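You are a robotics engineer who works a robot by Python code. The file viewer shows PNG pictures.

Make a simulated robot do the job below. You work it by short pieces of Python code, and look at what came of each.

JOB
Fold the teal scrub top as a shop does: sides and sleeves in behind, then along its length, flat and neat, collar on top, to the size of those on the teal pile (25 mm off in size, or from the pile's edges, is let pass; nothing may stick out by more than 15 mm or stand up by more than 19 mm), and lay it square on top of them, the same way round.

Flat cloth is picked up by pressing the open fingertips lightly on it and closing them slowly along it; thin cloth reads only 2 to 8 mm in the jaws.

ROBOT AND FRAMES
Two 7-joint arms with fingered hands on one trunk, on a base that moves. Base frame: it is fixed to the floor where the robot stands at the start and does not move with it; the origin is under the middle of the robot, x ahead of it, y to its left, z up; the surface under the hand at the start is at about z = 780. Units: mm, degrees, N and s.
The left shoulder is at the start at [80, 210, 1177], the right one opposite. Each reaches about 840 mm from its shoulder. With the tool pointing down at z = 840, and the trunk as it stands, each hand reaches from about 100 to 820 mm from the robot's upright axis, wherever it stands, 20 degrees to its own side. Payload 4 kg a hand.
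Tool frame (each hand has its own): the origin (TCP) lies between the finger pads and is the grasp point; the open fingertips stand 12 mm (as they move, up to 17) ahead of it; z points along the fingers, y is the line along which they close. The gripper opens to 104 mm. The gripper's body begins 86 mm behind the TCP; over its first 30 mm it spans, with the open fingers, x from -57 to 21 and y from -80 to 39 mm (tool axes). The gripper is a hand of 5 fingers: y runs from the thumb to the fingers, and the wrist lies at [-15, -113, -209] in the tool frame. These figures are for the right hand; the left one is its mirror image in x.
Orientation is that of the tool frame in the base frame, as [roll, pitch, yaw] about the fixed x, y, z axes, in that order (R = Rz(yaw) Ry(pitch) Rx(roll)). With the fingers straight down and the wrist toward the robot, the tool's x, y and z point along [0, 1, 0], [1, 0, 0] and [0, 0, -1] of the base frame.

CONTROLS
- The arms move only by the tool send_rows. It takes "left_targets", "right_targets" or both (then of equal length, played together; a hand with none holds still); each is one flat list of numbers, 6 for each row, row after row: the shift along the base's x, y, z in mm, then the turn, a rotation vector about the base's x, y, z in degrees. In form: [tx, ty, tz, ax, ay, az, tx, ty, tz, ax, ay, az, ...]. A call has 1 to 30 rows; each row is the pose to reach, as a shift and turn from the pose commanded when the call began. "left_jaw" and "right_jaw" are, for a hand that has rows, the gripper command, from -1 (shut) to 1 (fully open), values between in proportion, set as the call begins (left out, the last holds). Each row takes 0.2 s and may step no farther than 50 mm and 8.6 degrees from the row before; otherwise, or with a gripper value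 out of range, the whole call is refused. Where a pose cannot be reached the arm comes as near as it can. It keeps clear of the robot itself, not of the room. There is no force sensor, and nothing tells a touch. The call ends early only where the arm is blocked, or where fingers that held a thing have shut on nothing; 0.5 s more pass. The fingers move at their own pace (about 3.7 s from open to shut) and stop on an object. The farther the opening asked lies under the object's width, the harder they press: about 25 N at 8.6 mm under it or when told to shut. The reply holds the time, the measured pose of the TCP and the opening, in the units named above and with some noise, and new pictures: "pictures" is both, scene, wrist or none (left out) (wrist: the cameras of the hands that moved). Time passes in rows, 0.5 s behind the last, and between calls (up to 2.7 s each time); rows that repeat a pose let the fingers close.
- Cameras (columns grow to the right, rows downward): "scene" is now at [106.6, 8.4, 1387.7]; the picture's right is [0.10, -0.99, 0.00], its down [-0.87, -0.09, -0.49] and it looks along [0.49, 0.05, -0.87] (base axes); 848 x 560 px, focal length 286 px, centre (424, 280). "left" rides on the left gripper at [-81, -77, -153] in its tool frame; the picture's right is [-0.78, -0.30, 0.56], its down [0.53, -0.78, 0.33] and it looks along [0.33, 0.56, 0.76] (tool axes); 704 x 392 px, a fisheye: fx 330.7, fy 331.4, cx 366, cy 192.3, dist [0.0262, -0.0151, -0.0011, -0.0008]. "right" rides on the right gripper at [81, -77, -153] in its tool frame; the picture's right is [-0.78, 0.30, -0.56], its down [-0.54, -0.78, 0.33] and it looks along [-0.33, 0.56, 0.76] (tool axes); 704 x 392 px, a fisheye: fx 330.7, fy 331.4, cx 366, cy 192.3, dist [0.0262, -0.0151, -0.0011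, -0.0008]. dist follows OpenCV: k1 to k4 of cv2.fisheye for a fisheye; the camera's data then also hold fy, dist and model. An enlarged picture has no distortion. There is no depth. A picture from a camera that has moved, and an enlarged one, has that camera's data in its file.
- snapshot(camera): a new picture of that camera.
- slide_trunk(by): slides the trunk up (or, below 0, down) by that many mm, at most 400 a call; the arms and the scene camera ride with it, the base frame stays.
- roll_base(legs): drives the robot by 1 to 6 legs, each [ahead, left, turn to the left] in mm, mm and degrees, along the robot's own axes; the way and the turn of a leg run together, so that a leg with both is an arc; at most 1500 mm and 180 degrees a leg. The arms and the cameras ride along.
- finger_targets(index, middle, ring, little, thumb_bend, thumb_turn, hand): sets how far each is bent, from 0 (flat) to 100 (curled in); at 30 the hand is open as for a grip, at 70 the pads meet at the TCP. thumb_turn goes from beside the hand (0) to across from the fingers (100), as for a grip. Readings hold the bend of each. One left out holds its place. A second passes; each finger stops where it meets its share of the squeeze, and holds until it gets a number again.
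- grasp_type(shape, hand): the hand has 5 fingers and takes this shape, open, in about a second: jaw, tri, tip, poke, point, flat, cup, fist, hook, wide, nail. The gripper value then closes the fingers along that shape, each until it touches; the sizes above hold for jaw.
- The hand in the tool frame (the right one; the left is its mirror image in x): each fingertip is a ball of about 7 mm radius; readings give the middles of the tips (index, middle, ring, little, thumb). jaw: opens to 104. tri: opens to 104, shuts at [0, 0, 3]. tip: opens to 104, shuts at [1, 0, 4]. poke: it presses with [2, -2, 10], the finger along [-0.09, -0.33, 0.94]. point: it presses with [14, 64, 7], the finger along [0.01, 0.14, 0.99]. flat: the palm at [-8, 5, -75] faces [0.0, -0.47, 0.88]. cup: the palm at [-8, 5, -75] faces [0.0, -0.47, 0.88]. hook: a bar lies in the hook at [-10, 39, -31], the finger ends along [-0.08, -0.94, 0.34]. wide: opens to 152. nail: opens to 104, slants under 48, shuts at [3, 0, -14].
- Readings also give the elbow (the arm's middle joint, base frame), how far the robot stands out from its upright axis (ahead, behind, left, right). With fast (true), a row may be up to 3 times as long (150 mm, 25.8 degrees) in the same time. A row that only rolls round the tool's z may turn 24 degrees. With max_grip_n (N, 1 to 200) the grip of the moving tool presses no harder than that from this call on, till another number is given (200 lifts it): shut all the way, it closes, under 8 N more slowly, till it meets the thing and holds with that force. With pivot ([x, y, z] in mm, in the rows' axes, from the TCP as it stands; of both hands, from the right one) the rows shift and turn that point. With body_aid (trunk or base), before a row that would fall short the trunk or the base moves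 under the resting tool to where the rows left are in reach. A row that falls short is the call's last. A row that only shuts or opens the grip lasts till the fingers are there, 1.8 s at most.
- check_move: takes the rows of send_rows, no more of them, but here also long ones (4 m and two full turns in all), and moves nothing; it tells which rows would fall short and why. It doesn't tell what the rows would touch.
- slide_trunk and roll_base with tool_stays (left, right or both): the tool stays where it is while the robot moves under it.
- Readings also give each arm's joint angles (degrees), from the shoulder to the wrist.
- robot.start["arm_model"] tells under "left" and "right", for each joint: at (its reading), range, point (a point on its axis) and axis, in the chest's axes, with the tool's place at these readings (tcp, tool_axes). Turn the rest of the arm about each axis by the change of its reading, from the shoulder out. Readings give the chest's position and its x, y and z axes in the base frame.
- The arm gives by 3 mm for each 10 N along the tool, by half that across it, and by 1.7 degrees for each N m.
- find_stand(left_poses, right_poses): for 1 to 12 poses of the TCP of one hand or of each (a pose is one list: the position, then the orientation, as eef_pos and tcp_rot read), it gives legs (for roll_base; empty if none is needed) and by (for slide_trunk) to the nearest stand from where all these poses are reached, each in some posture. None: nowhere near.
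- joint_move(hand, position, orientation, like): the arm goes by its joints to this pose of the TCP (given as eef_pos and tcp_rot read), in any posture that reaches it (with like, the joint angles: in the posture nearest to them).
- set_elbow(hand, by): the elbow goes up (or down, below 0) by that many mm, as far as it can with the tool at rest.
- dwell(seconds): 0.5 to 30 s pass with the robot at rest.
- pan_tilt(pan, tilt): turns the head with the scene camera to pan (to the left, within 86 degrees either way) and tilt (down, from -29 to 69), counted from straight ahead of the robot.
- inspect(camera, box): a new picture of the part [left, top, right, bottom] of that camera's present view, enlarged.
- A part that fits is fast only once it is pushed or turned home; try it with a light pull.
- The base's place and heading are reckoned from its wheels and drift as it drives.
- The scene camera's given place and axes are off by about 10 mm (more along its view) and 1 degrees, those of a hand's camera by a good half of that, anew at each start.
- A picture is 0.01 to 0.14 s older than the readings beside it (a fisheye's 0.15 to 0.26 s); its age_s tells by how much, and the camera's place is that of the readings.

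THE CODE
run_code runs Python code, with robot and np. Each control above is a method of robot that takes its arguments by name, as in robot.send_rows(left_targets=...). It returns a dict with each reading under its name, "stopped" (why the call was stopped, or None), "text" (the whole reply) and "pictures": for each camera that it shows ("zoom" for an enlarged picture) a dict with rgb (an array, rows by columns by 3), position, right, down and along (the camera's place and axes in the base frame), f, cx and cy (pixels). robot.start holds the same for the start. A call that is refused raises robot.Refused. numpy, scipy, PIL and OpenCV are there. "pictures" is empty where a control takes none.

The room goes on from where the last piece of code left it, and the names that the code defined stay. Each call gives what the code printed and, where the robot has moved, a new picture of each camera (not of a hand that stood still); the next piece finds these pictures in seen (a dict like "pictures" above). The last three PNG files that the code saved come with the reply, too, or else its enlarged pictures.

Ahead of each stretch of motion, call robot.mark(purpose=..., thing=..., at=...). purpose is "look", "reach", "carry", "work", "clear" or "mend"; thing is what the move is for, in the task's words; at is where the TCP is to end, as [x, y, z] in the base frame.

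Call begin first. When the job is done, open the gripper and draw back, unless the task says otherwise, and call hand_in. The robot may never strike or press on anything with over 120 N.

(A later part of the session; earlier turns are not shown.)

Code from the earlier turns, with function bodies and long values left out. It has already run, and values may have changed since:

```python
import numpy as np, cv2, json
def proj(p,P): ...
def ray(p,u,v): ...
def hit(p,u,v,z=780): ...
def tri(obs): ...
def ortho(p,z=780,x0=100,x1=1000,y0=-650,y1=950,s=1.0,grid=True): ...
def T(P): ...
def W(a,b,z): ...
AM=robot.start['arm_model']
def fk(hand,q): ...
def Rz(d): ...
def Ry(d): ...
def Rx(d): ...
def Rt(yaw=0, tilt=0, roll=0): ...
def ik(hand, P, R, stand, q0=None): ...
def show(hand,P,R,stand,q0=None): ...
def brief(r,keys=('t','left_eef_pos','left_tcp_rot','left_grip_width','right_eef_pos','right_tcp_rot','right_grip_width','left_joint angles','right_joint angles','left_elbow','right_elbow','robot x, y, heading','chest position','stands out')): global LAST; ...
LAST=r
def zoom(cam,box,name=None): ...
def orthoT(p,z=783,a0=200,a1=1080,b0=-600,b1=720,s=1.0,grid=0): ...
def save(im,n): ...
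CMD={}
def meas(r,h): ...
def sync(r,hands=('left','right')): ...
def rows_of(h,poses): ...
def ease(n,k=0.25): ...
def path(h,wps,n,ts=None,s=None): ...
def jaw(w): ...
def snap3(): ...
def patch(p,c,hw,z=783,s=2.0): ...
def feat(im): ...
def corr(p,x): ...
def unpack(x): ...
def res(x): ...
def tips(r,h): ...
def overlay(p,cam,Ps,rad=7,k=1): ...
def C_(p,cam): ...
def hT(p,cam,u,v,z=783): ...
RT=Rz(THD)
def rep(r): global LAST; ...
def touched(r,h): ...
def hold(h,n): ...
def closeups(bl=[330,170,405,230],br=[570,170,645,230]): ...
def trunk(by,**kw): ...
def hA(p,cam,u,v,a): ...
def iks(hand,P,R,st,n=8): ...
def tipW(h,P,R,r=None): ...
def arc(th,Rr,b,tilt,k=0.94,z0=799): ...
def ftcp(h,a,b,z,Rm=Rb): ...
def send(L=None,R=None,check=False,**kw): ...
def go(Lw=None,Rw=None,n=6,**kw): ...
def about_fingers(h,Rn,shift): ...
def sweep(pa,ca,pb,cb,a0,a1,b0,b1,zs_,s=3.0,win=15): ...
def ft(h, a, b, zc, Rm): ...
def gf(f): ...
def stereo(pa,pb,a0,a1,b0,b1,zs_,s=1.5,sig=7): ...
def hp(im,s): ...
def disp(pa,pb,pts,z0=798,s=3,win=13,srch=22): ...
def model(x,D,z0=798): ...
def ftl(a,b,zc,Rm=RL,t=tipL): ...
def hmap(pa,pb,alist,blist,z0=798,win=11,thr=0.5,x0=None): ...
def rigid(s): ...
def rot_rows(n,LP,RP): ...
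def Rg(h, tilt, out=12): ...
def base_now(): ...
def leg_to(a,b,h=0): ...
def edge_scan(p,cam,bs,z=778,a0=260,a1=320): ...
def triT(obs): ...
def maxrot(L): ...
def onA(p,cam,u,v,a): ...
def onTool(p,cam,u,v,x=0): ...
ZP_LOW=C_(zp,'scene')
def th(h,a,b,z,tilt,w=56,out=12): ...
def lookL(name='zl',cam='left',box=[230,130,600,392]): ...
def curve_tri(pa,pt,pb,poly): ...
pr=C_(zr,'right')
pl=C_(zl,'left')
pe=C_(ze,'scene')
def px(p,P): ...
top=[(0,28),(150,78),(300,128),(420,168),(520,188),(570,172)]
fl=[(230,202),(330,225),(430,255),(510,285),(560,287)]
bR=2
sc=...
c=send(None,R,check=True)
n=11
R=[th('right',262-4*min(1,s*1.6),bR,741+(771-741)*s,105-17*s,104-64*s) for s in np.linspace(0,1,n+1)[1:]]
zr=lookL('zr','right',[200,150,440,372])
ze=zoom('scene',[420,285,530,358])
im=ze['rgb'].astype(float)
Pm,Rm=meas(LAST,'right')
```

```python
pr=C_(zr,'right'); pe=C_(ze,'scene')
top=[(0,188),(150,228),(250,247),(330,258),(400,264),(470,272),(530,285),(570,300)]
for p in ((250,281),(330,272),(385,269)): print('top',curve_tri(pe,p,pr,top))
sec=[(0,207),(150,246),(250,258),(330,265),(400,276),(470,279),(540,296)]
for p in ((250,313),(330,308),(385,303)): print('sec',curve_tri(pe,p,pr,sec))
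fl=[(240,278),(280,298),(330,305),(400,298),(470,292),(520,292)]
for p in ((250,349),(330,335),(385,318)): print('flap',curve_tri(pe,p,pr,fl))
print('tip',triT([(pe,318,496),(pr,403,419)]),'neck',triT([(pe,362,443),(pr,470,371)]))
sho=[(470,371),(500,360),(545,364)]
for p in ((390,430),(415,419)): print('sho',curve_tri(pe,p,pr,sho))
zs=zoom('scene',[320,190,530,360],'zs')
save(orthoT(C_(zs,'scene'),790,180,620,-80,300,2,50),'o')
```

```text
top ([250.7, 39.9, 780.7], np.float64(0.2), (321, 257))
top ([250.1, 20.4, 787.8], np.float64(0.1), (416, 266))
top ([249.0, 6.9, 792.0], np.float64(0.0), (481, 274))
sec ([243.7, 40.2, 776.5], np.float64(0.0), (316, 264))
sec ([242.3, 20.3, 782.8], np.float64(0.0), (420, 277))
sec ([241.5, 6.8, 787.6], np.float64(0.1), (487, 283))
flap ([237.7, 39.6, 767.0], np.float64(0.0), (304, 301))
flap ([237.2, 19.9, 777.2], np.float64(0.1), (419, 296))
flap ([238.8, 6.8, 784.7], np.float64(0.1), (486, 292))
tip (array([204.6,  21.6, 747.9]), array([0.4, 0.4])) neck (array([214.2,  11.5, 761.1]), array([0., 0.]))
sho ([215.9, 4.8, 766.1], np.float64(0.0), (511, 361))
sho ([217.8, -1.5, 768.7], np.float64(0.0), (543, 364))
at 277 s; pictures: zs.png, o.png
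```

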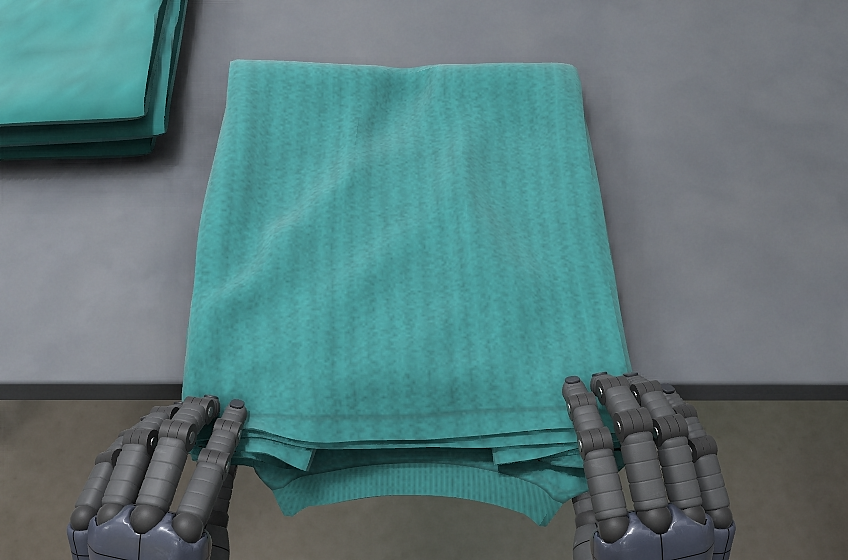

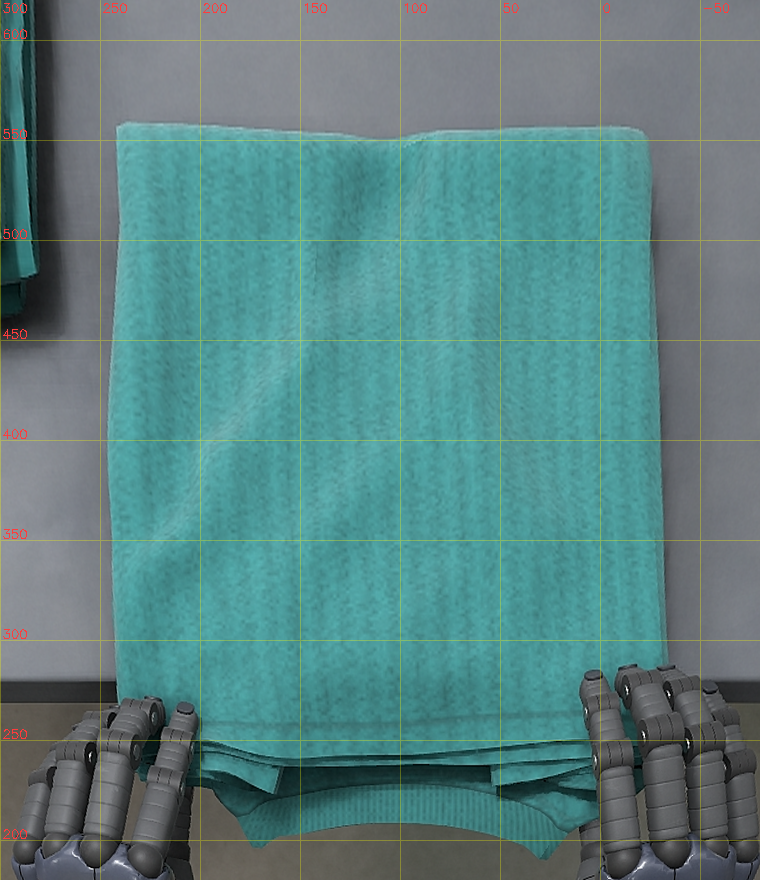

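```python
robot.mark(purpose='reach',thing='teal scrub top: grip the right shoulder corner with the hem',at=W(262,bR,787).round(0).tolist())
R=path('right',[th('right',263,bR,772,81,28),th('right',263,bR,776,81,6)],7,ts=[0,.45,1])
r=send(None,R+[R[-1]],right_jaw=-1)
zr=lookL('zr','right',[200,130,440,352])
ze=zoom('scene',[420,285,530,358]); im=ze['rgb'].astype(float); save(np.clip(255*(im/255)**0.55,0,255).astype(np.uint8),'ze')
zl=lookL(box=[560,0,704,240])
Pm,Rm=meas(LAST,'right'); print([(Pm+Rm@np.array(t)).round(1).tolist() for t in LAST['right_fingertips']])
```

```text
t 279.0 stopped: None chest z 1088.3 base [-83.2 103.6] 0.9
  left [256.8 212.8 787.9] dev [-0.3  0.2  0.7] [ 0.1 -0.3 -0. ] w 0.0 q [-1, -36, -9, 88, -7, 70, 1] el [-200.  319.  857.] bend [67.0, 70.0, 71.0, 72.0, 68.0, 100.0]
  right [261.2   1.5 788.5] dev [-0.6  0.1  1.2] [ 0.  -0.3  0.2] w 0.0 q [-27, -36, -4, 92, 18, 66, -18] el [-174. -197.  859.] bend [67.0, 69.0, 71.0, 72.0, 70.0, 100.0]
[[265.9, 8.6, 794.6], [268.6, -7.6, 793.3], [267.4, -25.9, 788.7], [258.4, -42.2, 791.0], [262.3, 1.9, 774.7]]
at 279 s; pictures: scene, right, zr.png, ze.png, zl.png
```

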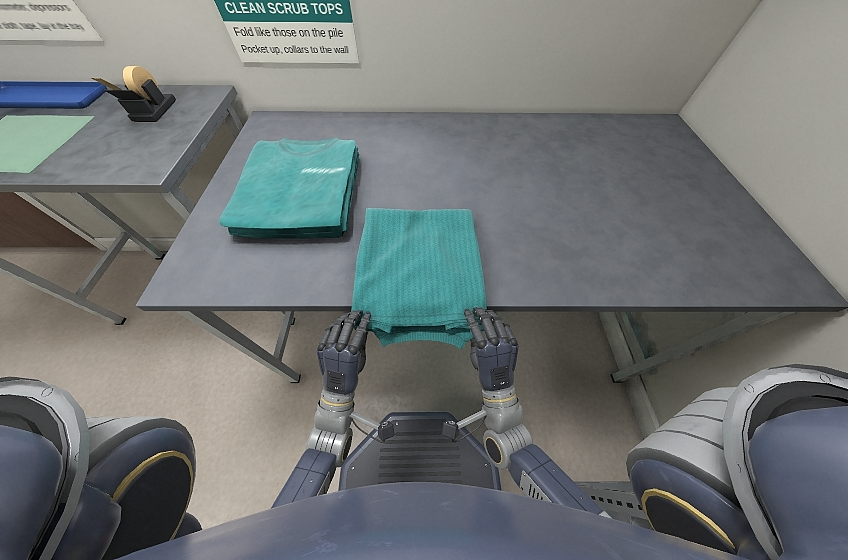

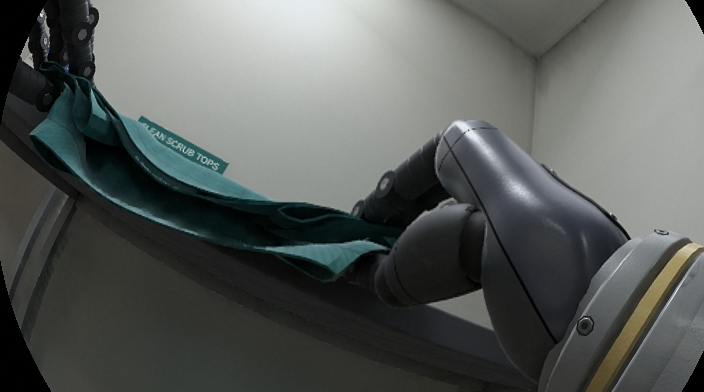

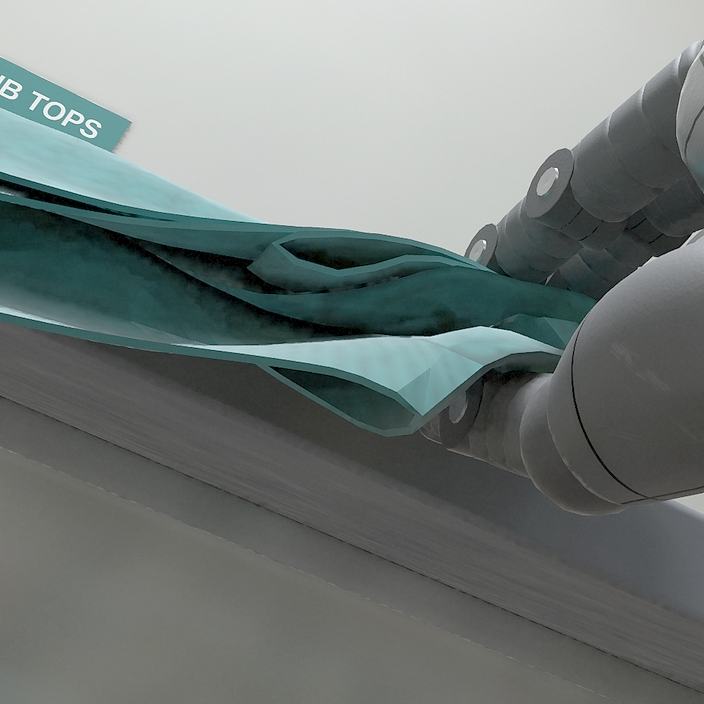

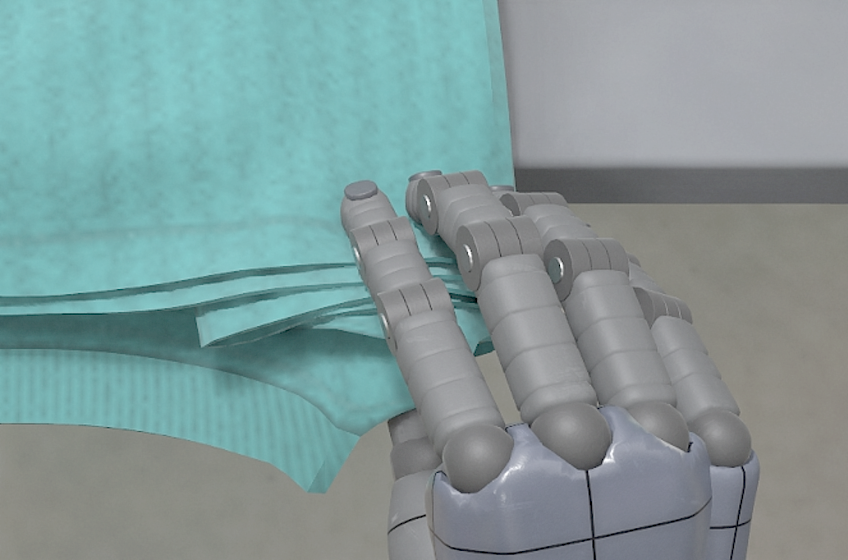

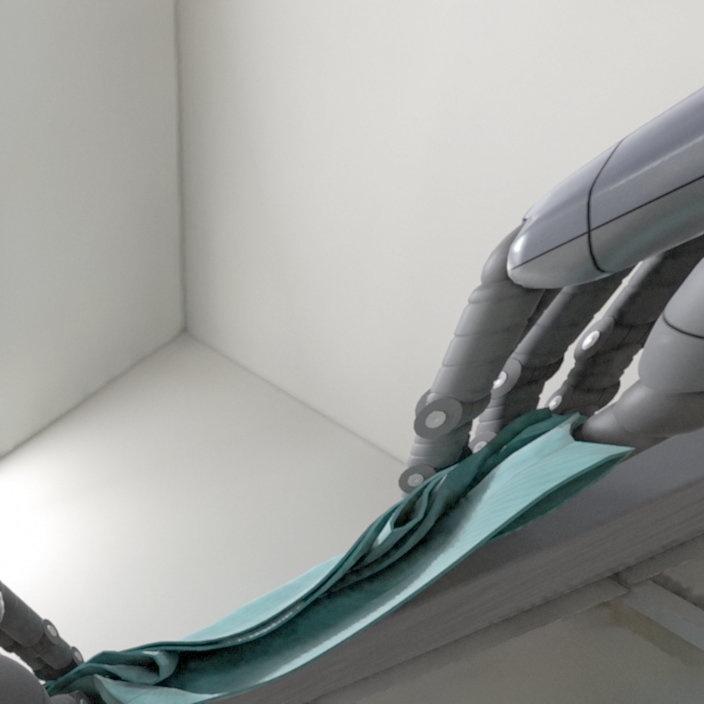

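```python
def lay_pose(h,s,bc=427,t0=10,t1=-15,half=107):
    sg=1 if h=='left' else -1
    return (np.array([460+291*s,bc+sg*half,1135-283*s]),Rg(h,t0+(t1-t0)*s))
rg=np.array(AM['left']['range'])
for a0 in (20,60,100,140):
  for cz in (1250,1320,1390):
    for t0,t1 in ((30,-15),(10,-15)):
        q=np.array([20,30,-40,110,10,-70,20.]); out=[]
        for s in (0,.25,.5,.75,1):
            P,Rm=lay_pose('left',s,t0=t0,t1=t1)
            q,e,el=ik('left',P,Rm,(a0,427,0,cz),q)
            out.append('%4.0f'%np.minimum(q-rg[:,0],rg[:,1]-q).min() if e<1 else ' x%2.0f'%min(e,99))
            if s==0: q0=q.round(0); e0=el.round(0)
        print(a0,cz,t0,t1,' '.join(out),q0,e0)
```

```text
20 1250 30 -15    7   28   37   46  x18 [ 21.  26. -39. 140.   2. -93.  28.] [204. 690. 974.]
20 1250 10 -15    2   18   31   45  x18 [  26.   53.  -41.  127.   31. -113.   48.] [ 299.  750. 1058.]
20 1320 30 -15   10   31   48   51  x36 [ 22.  -0. -37. 137.  -5. -69.  14.] [  76.  641. 1021.]
20 1320 10 -15   13   27   40   45  x36 [  27.   31.  -43.  129.   14. -102.   34.] [ 217.  711. 1055.]
20 1390 30 -15   17   38   60   39  x61 [ 18. -16. -28. 130.  -2. -48.   5.] [-1.000e+00  6.140e+02  1.107e+03]
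20 1390 10 -15   20   39   50   33  x61 [ 25.   9. -39. 127.   3. -86.  21.] [ 123.  662. 1092.]
60 1250 30 -15  x 9   20   38   47   17 [ 40.  43. -65. 145.   9. -99.  50.] [ 277.  778. 1026.]
60 1250 10 -15    2   19   32   44   17 [  35.   61.  -50.  135.   42. -113.   62.] [ 338.  795. 1094.]
60 1320 30 -15    3   24   45   51  x 8 [ 18. -11. -34. 144.  -9. -66.  11.] [  62.  624. 1029.]
60 1320 10 -15   10   25   38   51  x 8 [  35.   31.  -54.  137.   15. -105.   40.] [ 245.  732. 1057.]
60 1390 30 -15   12   31   57   53  x33 [ 15. -28. -25. 135.  -3. -42.   2.] [ -14.  605. 1133.]
60 1390 10 -15   13   35   47   48  x33 [ 23.  -0. -37. 134.  -1. -86.  17.] [ 118.  641. 1090.]
100 1250 30 -15  x37   12   35   49   39 [  41.   92.  -77.  145.   40. -100.   98.] [ 391.  847. 1256.]
100 1250 10 -15    2   20   33   45   39 [  39.   70.  -55.  142.   52. -113.   76.] [ 381.  825. 1137.]
100 1320 30 -15  x25    7  x 6  x66  x99 [ 59. -64. -56. 145.   7. -45. -51.] [  23.  409. 1198.]
100 1320 10 -15    2   20   32   44   26 [  21.   19.  -41.  145.    4. -111.   31.] [ 252.  678. 1032.]
100 1390 30 -15    7   25   49   60  x 6 [  6. -39. -20. 140.  -6. -35.   5.] [ -26.  621. 1170.]
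100 1390 10 -15    6   28   45   55  x 6 [ 19. -11. -34. 141.  -5. -84.  13.] [ 106.  624. 1099.]
140 1250 30 -15  x56    4   21   24   36 [  22.  122.  -81.  145.   66. -103.  129.] [ 446.  752. 1407.]
140 1250 10 -15  x12   12   33   47   55 [  40.   83.  -54.  145.   67. -113.   90.] [ 435.  837. 1200.]
140 1320 30 -15  x40   10   32   47   44 [ 19. -64. -40. 145. -23. -14.  -3.] [ -48.  557. 1202.]
140 1320 10 -15  x27   14   37   51   44 [  46.   73.  -81.  145.   44. -101.   89.] [ 404.  855. 1232.]
140 1390 30 -15    4   19   41   57   26 [  3. -54. -19. 143. -11. -23.   7.] [ -36.  632. 1228.]
140 1390 10 -15  x11   21   44   54   26 [ 41. -32. -52. 145. -13. -76.  -3.] [  80.  538. 1142.]
at 279 s; pictures: none, as the robot has not moved
```

```python
def pair(a,bc,z,tilt,half=107.5,dz=3,da=0):
    return (np.array([a+da/2,bc+half,z+dz/2]),Rg('left',tilt)),(np.array([a-da/2,bc-half,z-dz/2]),Rg('right',tilt))
w1=pair(275,107,830,72,106.5,dz=1,da=-4); w2=pair(345,107,900,52,107,dz=2,da=-2); w3=pair(420,107,968,28)
L=path('left',[w1[0],w2[0],w3[0]],14,ts=[0,.2,.6,1]); R=path('right',[w1[1],w2[1],w3[1]],14,ts=[0,.2,.6,1]); print(maxrot(L))
c=send(L,R,check=True)
if 'every row' in c['text']:
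    robot.mark(purpose='carry',thing='folded teal scrub top: to the teal pile',at=W(751,427,850).round(0).tolist())
    r=send(L,R)
    if not r.get('stopped'):
        zs=zoom('scene',[300,100,550,330],'zs')
```

```text
5.2
every row is in reach
t 283.4 stopped: None chest z 1087.9 base [-83.2 103.6] 0.9
  left [420.5 214.5 969.5] dev [ 0.5 -0.   0. ] [-0.   0.   0.1] w 0.0 q [4, 30, -17, 126, 4, -88, 19] el [123. 331. 818.] bend [67.0, 70.0, 72.0, 72.0, 68.0, 100.0]
  right [4.203e+02 3.000e-01 9.663e+02] dev [ 0.3  0.8 -0.2] [ 0.2  0.1 -0.1] w 0.0 q [18, 32, -32, 127, 6, -88, 27] el [ 130. -156.  823.] bend [68.0, 70.0, 71.0, 72.0, 69.0, 100.0]
at 283 s; pictures: scene, right, left, zs.png
```

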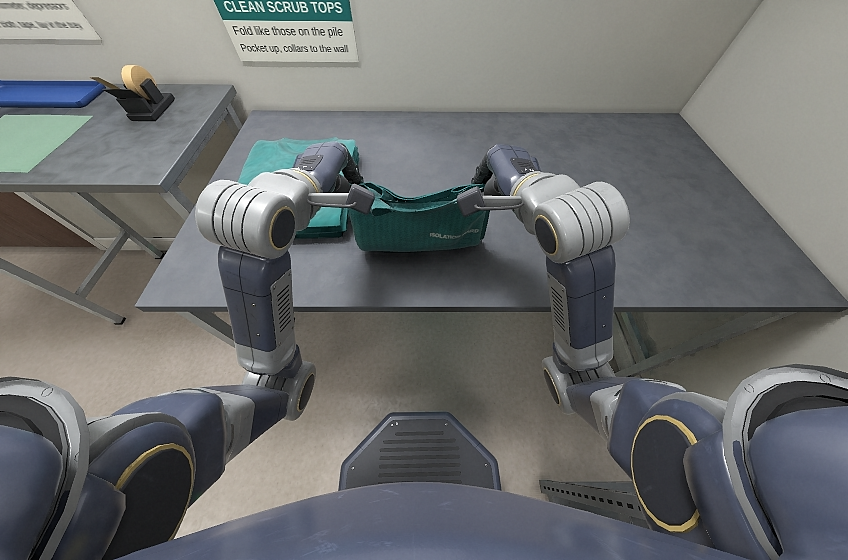

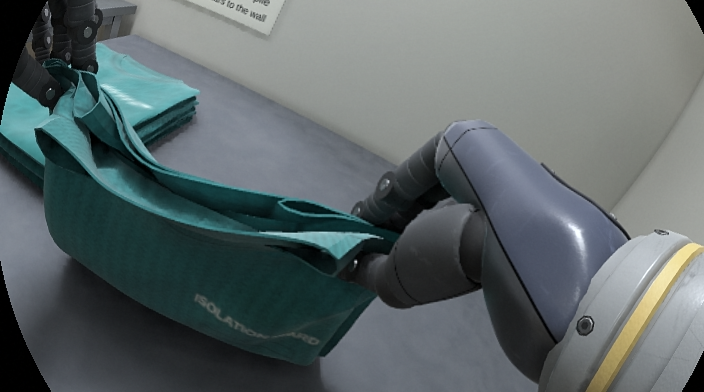

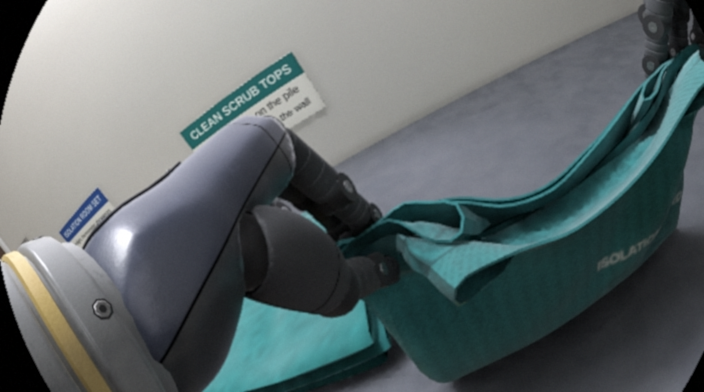

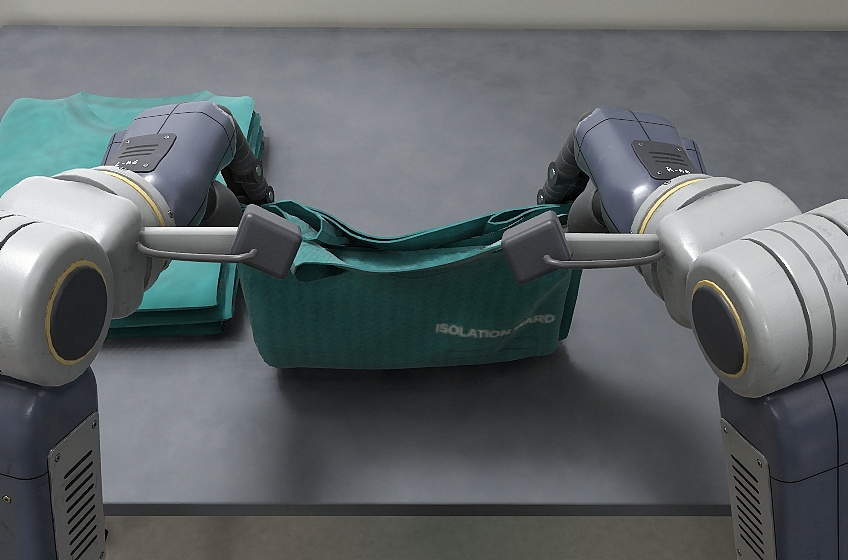

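```python
r=trunk(190)
S=snap3()
save(np.vstack([S['left']['rgb'],S['right']['rgb']]),'w')
zs=zoom('scene',[300,130,550,360],'zs')
```

```text
t 287.2 stopped: None chest z 1277.7 base [-83.2 103.6] 0.9
  left [ 421.4  214.7 1158.6] dev [ 1.4  0.2 -0.7] [-0.  -0.1  0.1] w 0.0 q [4, 30, -17, 126, 4, -88, 19] el [ 121.  333. 1007.] bend [67.0, 70.0, 72.0, 72.0, 68.0, 100.0]
  right [ 4.2120e+02 -1.0000e-01  1.1557e+03] dev [ 1.2  0.4 -0.6] [ 0.1  0.  -0.1] w 0.0 q [18, 31, -32, 127, 6, -88, 27] el [ 130. -157. 1013.] bend [68.0, 70.0, 71.0, 72.0, 69.0, 100.0]
at 288 s; pictures: scene, right, left, w.png, zs.png
```

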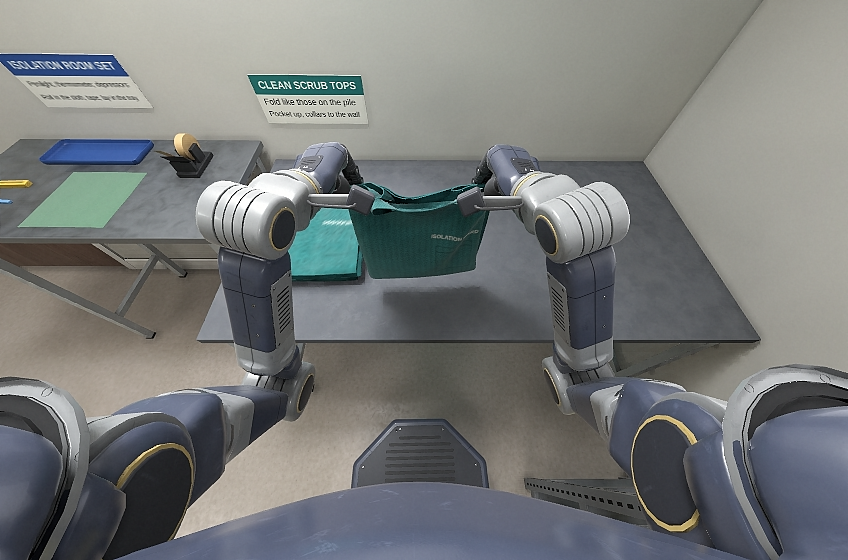

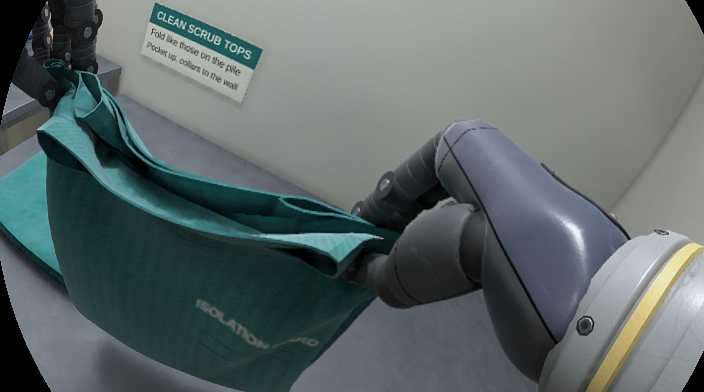

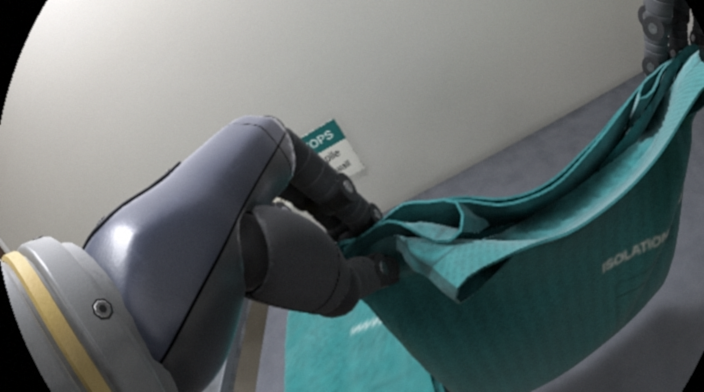

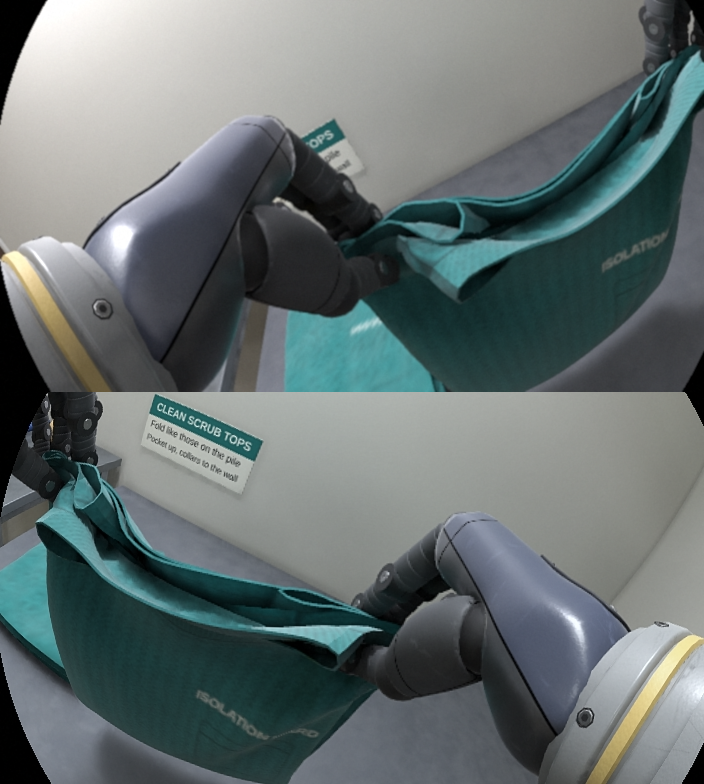

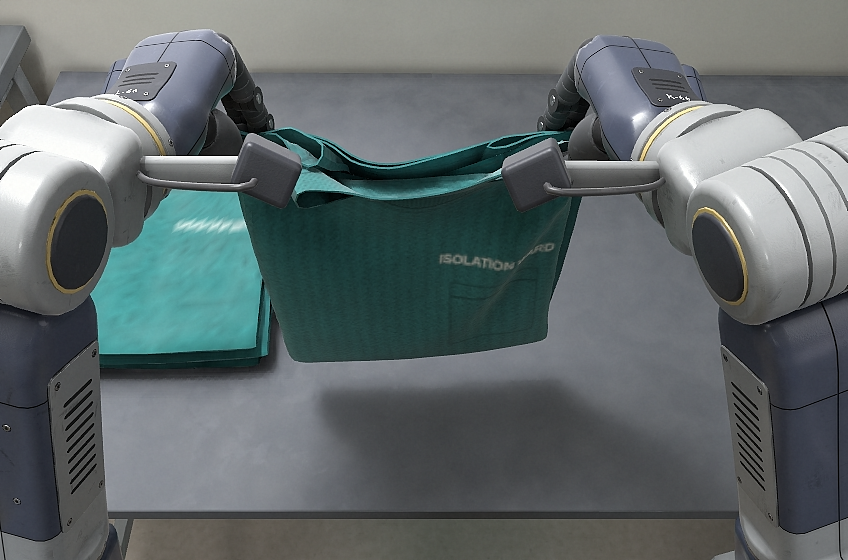

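```python
def roll(a,b,h,**kw):
    a0,b0,h0=base_now(); lg=leg_to(a,b,h); print(lg)
    old={k:CMD[k] for k in CMD}
    r=robot.roll_base(legs=[lg],**kw)
    global LAST; LAST=r
    if 'tool_stays' in kw: rep(r); sync(r); return r
    a1,b1,h1=base_now(); Rr=Rz(h1-h0)
    for k in CMD: CMD[k]=(np.array([a1,b1,0])+Rr@(old[k][0]-np.array([a0,b0,0])),Rr@old[k][1])
    rep(r); return r
r=roll(-45,427,0.9)
S=snap3()
zs=zoom('scene',[300,130,550,360],'zs')
```

```text
[43.3, 322.8, -0.0]
t 291.2 stopped: None chest z 1277.7 base [-44.  432.7] 0.5
  left [ 461.   539.3 1158.7] dev [ 1.1 -0.7 -0.6] [-0.1 -0.1  0.4] w 0.0 q [4, 30, -17, 126, 4, -88, 19] el [ 161.  656. 1007.] bend [67.0, 70.0, 72.0, 72.0, 68.0, 100.0]
  right [ 460.8  324.7 1156.3] dev [ 2.4 -0.4 -0. ] [0.1 0.  0.2] w 0.0 q [18, 32, -32, 127, 6, -88, 27] el [ 170.  167. 1013.] bend [68.0, 70.0, 71.0, 72.0, 69.0, 100.0]
at 291 s; pictures: scene, right, left, zs.png
```

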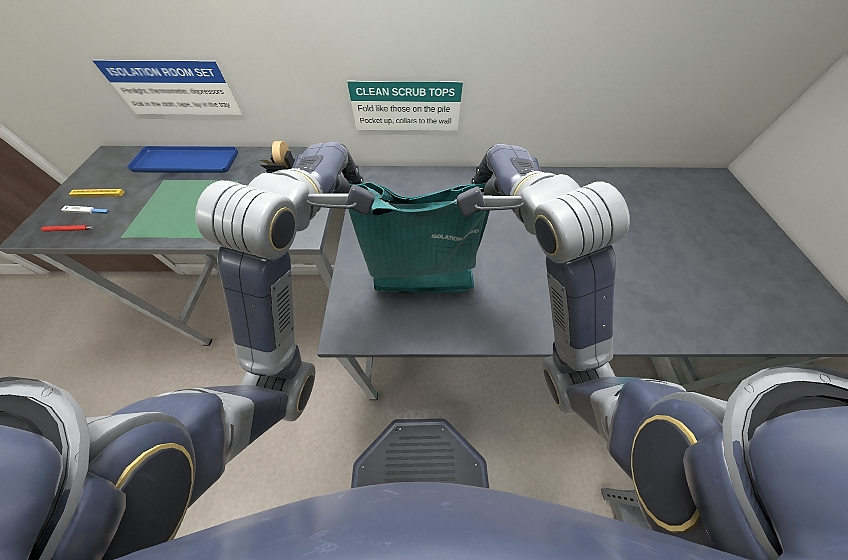

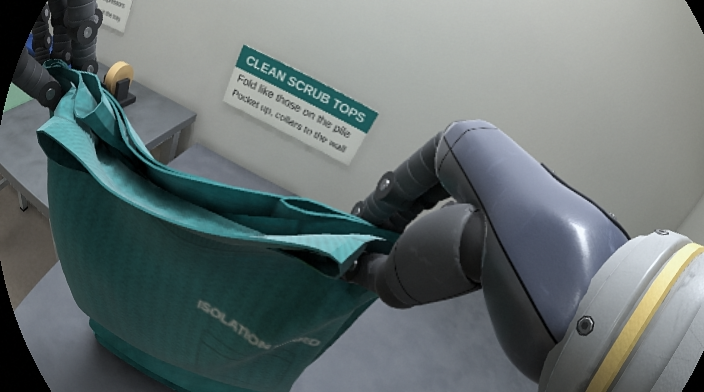

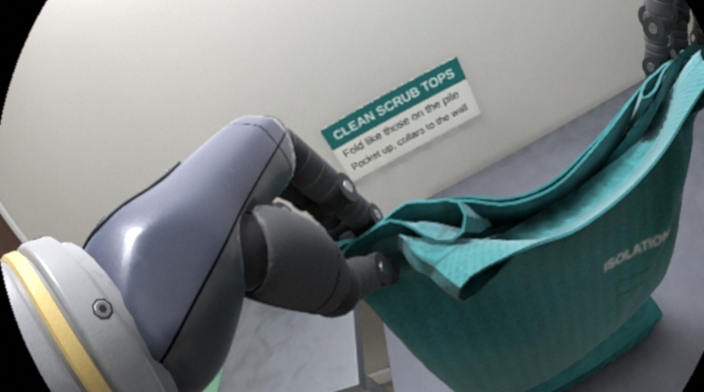

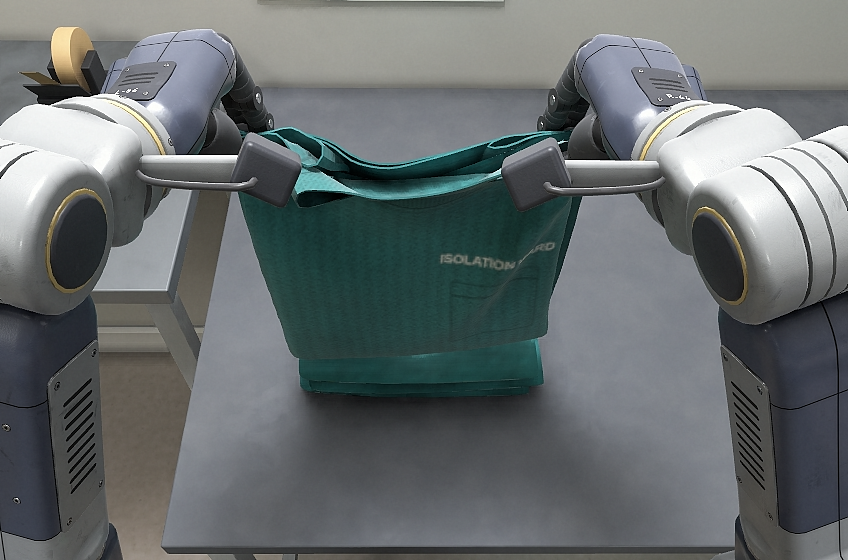

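```python
zs=zoom('scene',[355,235,495,328]); im=zs['rgb'].astype(float); save(np.clip(255*(im/255)**0.6,0,255).astype(np.uint8),'zs')
zr=lookL('zr','right',[30,220,330,392])
zl=lookL('zl','left',[380,220,704,392])
ze=zoom('scene',[300,320,420,410])
edge_scan(ze,'scene',[480,550,620],a0=255,a1=330)
S=snap3()
print('leg foot',hT(S['scene'],'scene',376,399,0))
```

```text
480 dark step at a=286.9 (-7.4) light step at a=279.9 (10.8)
550 dark step at a=286.9 (-5.3) light step at a=279.9 (9.1)
620 dark step at a=287.1 (-4.9) light step at a=280.1 (14.0)
leg foot [315.3 645.7   0. ]
at 292 s; pictures: zs.png, zr.png, zl.png
```

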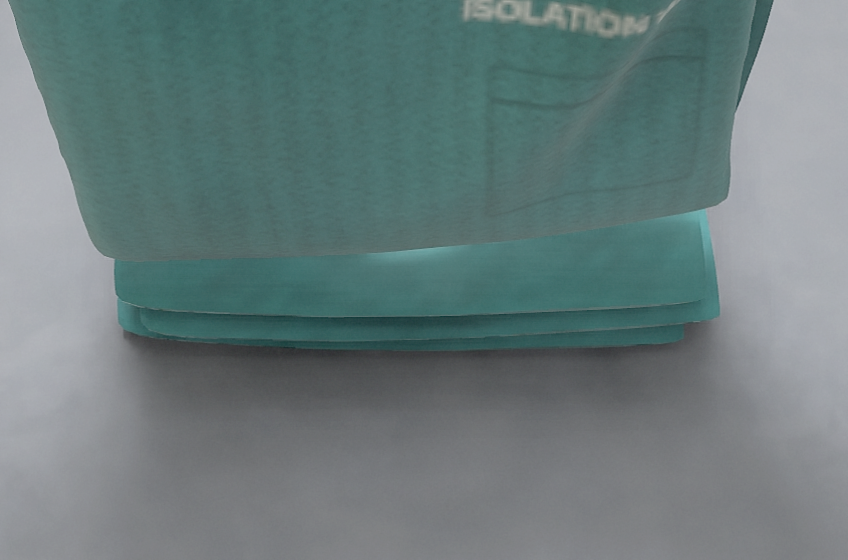

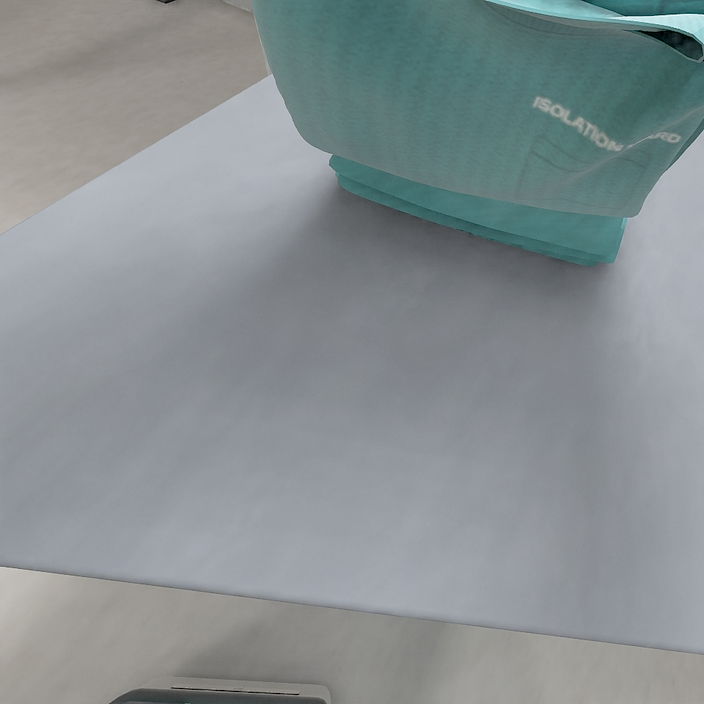

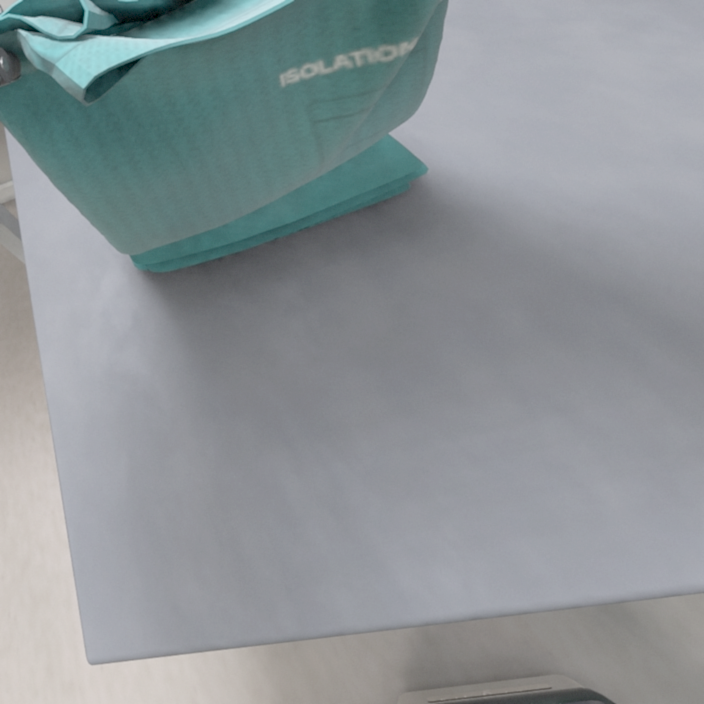

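```python
ps=C_(zs,'scene'); pr=C_(zr,'right'); pl=C_(zl,'left')
print('hang L',triT([(ps,107,257),(pr,308,144)]),triT([(ps,107,257),(pl,125,252)]))
print('hang R',triT([(ps,722,204),(pr,634,216)]),triT([(ps,722,204),(pl,410,120)]))
print('pile L',triT([(ps,119,297),(pr,331,166)]),triT([(ps,119,297),(pl,140,266)]),triT([(ps,119,297),(ZP_LOW,70,421)]))
print('pile R',triT([(ps,706,298),(pl,427,170)]),triT([(ps,706,298),(ZP_LOW,682,425)]))
print('2nd R',triT([(ps,719,317),(pr,613,262)]),triT([(ps,719,317),(ZP_LOW,714,459)]))
def hP(p,u,v,z): return (RT.T@hit(p,u,v,z)).round(1)[:2].tolist()
for z_ in (815,822,830,838):
    print(z_,'low:',[hP(ZP_LOW,u,v,z_) for u,v in ((70,421),(380,437),(682,425),(305,74),(772,75),(437,73),(684,71))])
    print('    now:',[hP(ps,u,v,z_) for u,v in ((119,297),(420,317),(706,298))])
print('table corner',hP(pl,90,662,778),[hT(ze,'scene',u,v,778) for u,v in ((130,250),)])
save(ze['rgb'],'ze')
```

```text
hang L (array([448.8, 549.1, 888.9]), array([0.6, 0.6])) (array([461.1, 552.1, 869.1]), array([0.6, 0.6]))
hang R (array([478.6, 287.4, 884.4]), array([0.4, 0.4])) (array([477.4, 288.6, 883.9]), array([1.5, 1.5]))
pile L (array([463.9, 551.8, 828.1]), array([2.3, 2.3])) (array([455.2, 548. , 846.4]), array([2.1, 2.1])) (array([467.6, 554.2, 825. ]), array([0.2, 0.2]))
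pile R (array([459.9, 289.9, 835.1]), array([1.5, 1.5])) (array([468.3, 286.3, 823.9]), array([0.2, 0.2]))
2nd R (array([464.8, 279. , 812.6]), array([0., 0.])) (array([469.1, 277.5, 805.7]), array([0.2, 0.2]))
815 low: [[481.3, 568.2], [471.1, 425.0], [481.0, 291.4], [820.8, 586.4], [825.1, 302.4], [823.7, 507.0], [829.4, 357.2]]
    now: [[473.9, 556.1], [463.3, 417.2], [473.6, 284.6]]
822 low: [[471.5, 558.4], [461.5, 418.2], [471.3, 287.4], [803.9, 576.2], [808.1, 298.2], [806.7, 498.5], [812.2, 351.8]]
    now: [[469.6, 554.7], [459.1, 417.3], [469.3, 286.1]]
830 low: [[460.3, 547.2], [450.6, 410.4], [460.1, 282.8], [784.5, 564.5], [788.6, 293.3], [787.2, 488.8], [792.6, 345.7]]
    now: [[464.7, 553.2], [454.3, 417.4], [464.4, 287.8]]
838 low: [[449.0, 535.9], [439.6, 402.6], [448.9, 278.3], [765.1, 552.8], [769.1, 288.5], [767.8, 479.0], [773.0, 339.5]]
    now: [[459.8, 551.7], [449.5, 417.5], [459.5, 289.4]]
table corner [289.8, 687.1] [array([273.4, 697.8, 778. ])]
at 292 s; pictures: ze.png
```

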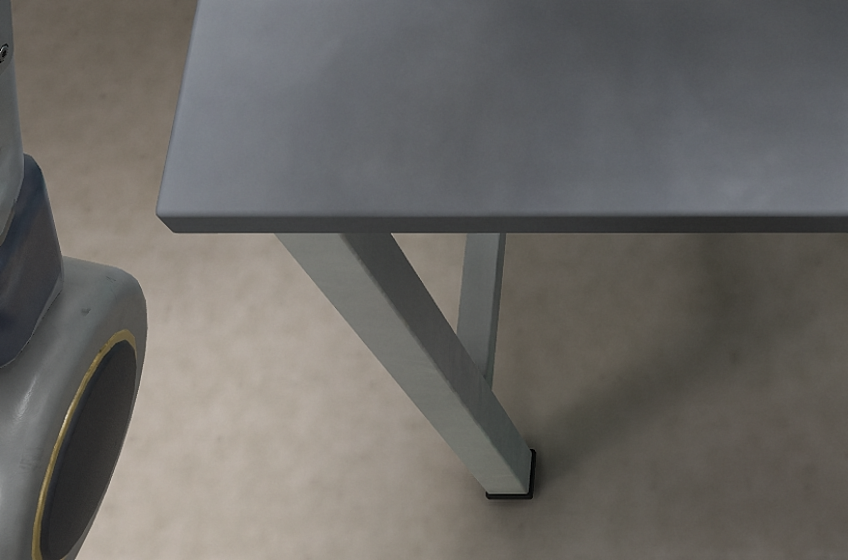

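```python
bc=431
ws=[pair(463,bc,1122,26,109.5,dz=3),pair(492,bc,1099,21,110,dz=3),pair(545,bc,1052,13,110.3,dz=2,da=1),pair(620,bc,978,3,110.3,dz=1,da=3)]
L=path('left',[w[0] for w in ws],16); R=path('right',[w[1] for w in ws],16); print(maxrot(L))
c=send(L,R,check=True)
if 'every row' in c['text']:
    robot.mark(purpose='carry',thing='folded teal scrub top: lay it on the teal pile',at=W(754,541,850).round(0).tolist())
    r=send(L,R)
    zs=zoom('scene',[345,205,505,328]); im=zs['rgb'].astype(float); save(np.clip(255*(im/255)**0.7,0,255).astype(np.uint8),'zs')
```

```text
2.6
every row is in reach
t 296.3 stopped: None chest z 1278.1 base [-44.  432.7] 0.5
  left [622.  539.  978.3] dev [ 0.5 -2.3 -0.2] [ 0.3 -0.4  0.3] w 0.0 q [2, 44, -14, 68, 12, -69, 15] el [ 226.  653. 1049.] bend [67.0, 70.0, 72.0, 72.0, 68.0, 100.0]
  right [620.1 318.6 977.5] dev [ 1.6 -2.1  0. ] [ 0.3 -0.1  0.1] w 0.0 q [12, 45, -29, 70, 20, -68, 21] el [ 232.  169. 1054.] bend [69.0, 70.0, 71.0, 72.0, 69.0, 100.0]
at 296 s; pictures: scene, right, left, zs.png
```

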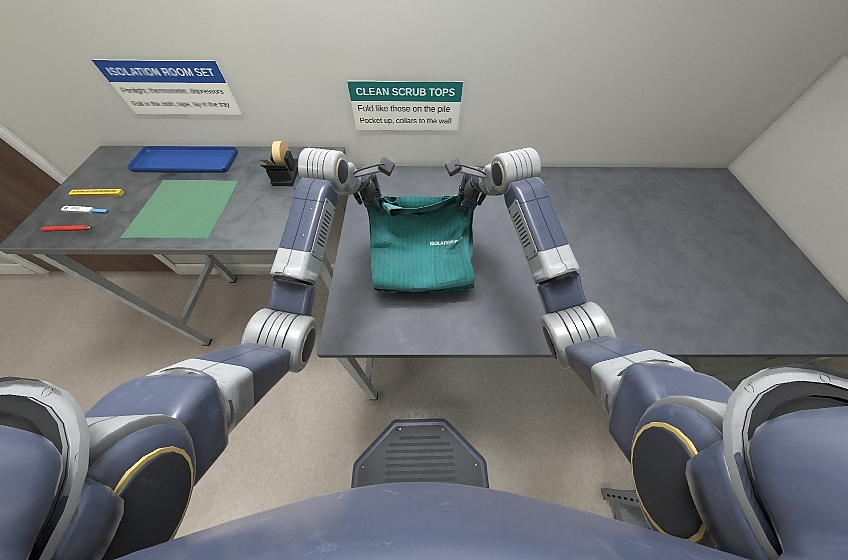

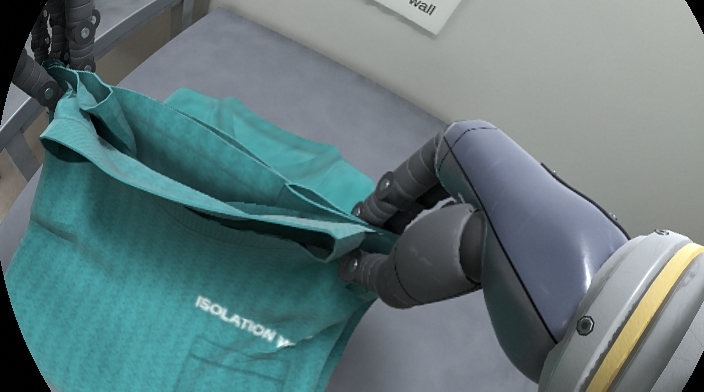

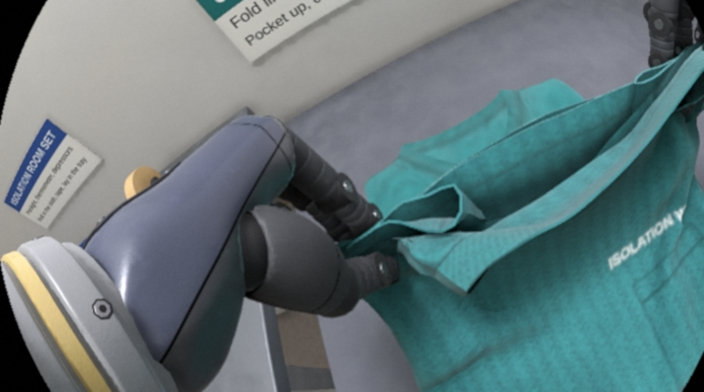

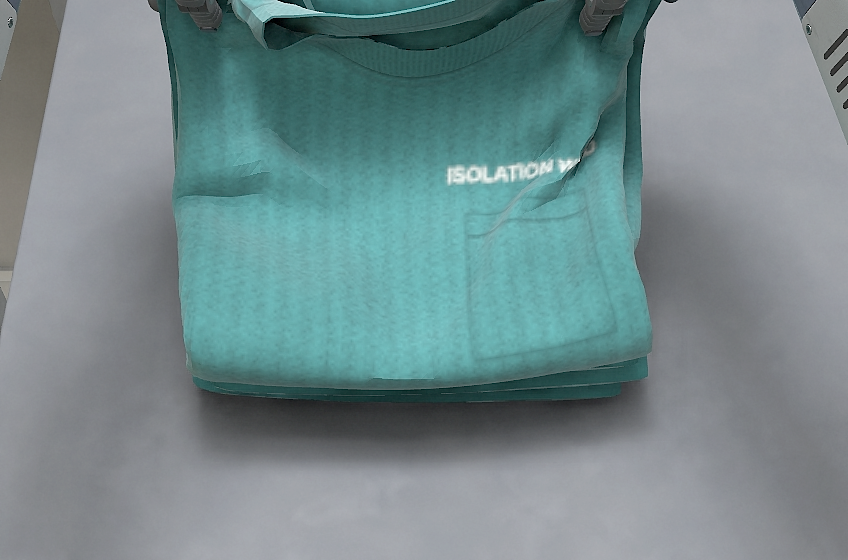

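```python
ps=C_(zs,'scene')
for z_ in (835,845,855):
    print(z_,[hP(ps,u,v,z_) for u,v in ((188,368),(250,384),(420,389),(560,372),(651,350),(176,215),(640,240))])
print('pile',[hP(ps,u,v,z_) for u,v,z_ in ((193,383,824),(647,376,808),(620,392,790),(420,401,788))])
zr=lookL('zr','right',[0,150,400,392])
zl=lookL('zl','left',[330,150,704,392])
save(orthoT(ps,845,400,720,240,600,2.2,50),'o')
```

```text
835 [[457.7, 554.9], [446.7, 517.6], [443.4, 418.0], [455.1, 335.2], [470.5, 279.7], [571.4, 572.7], [552.3, 278.5]]
845 [[451.6, 552.9], [440.9, 516.2], [437.6, 418.1], [449.1, 336.5], [464.2, 281.9], [563.7, 570.5], [544.8, 280.7]]
855 [[445.6, 551.0], [435.0, 514.9], [431.8, 418.2], [443.1, 337.9], [458.0, 284.2], [555.9, 568.3], [537.3, 283.0]]
pile [[453.9, 553.1], [468.4, 278.1], [467.5, 292.2], [462.1, 417.4]]
at 297 s; pictures: zr.png, zl.png, o.png
```

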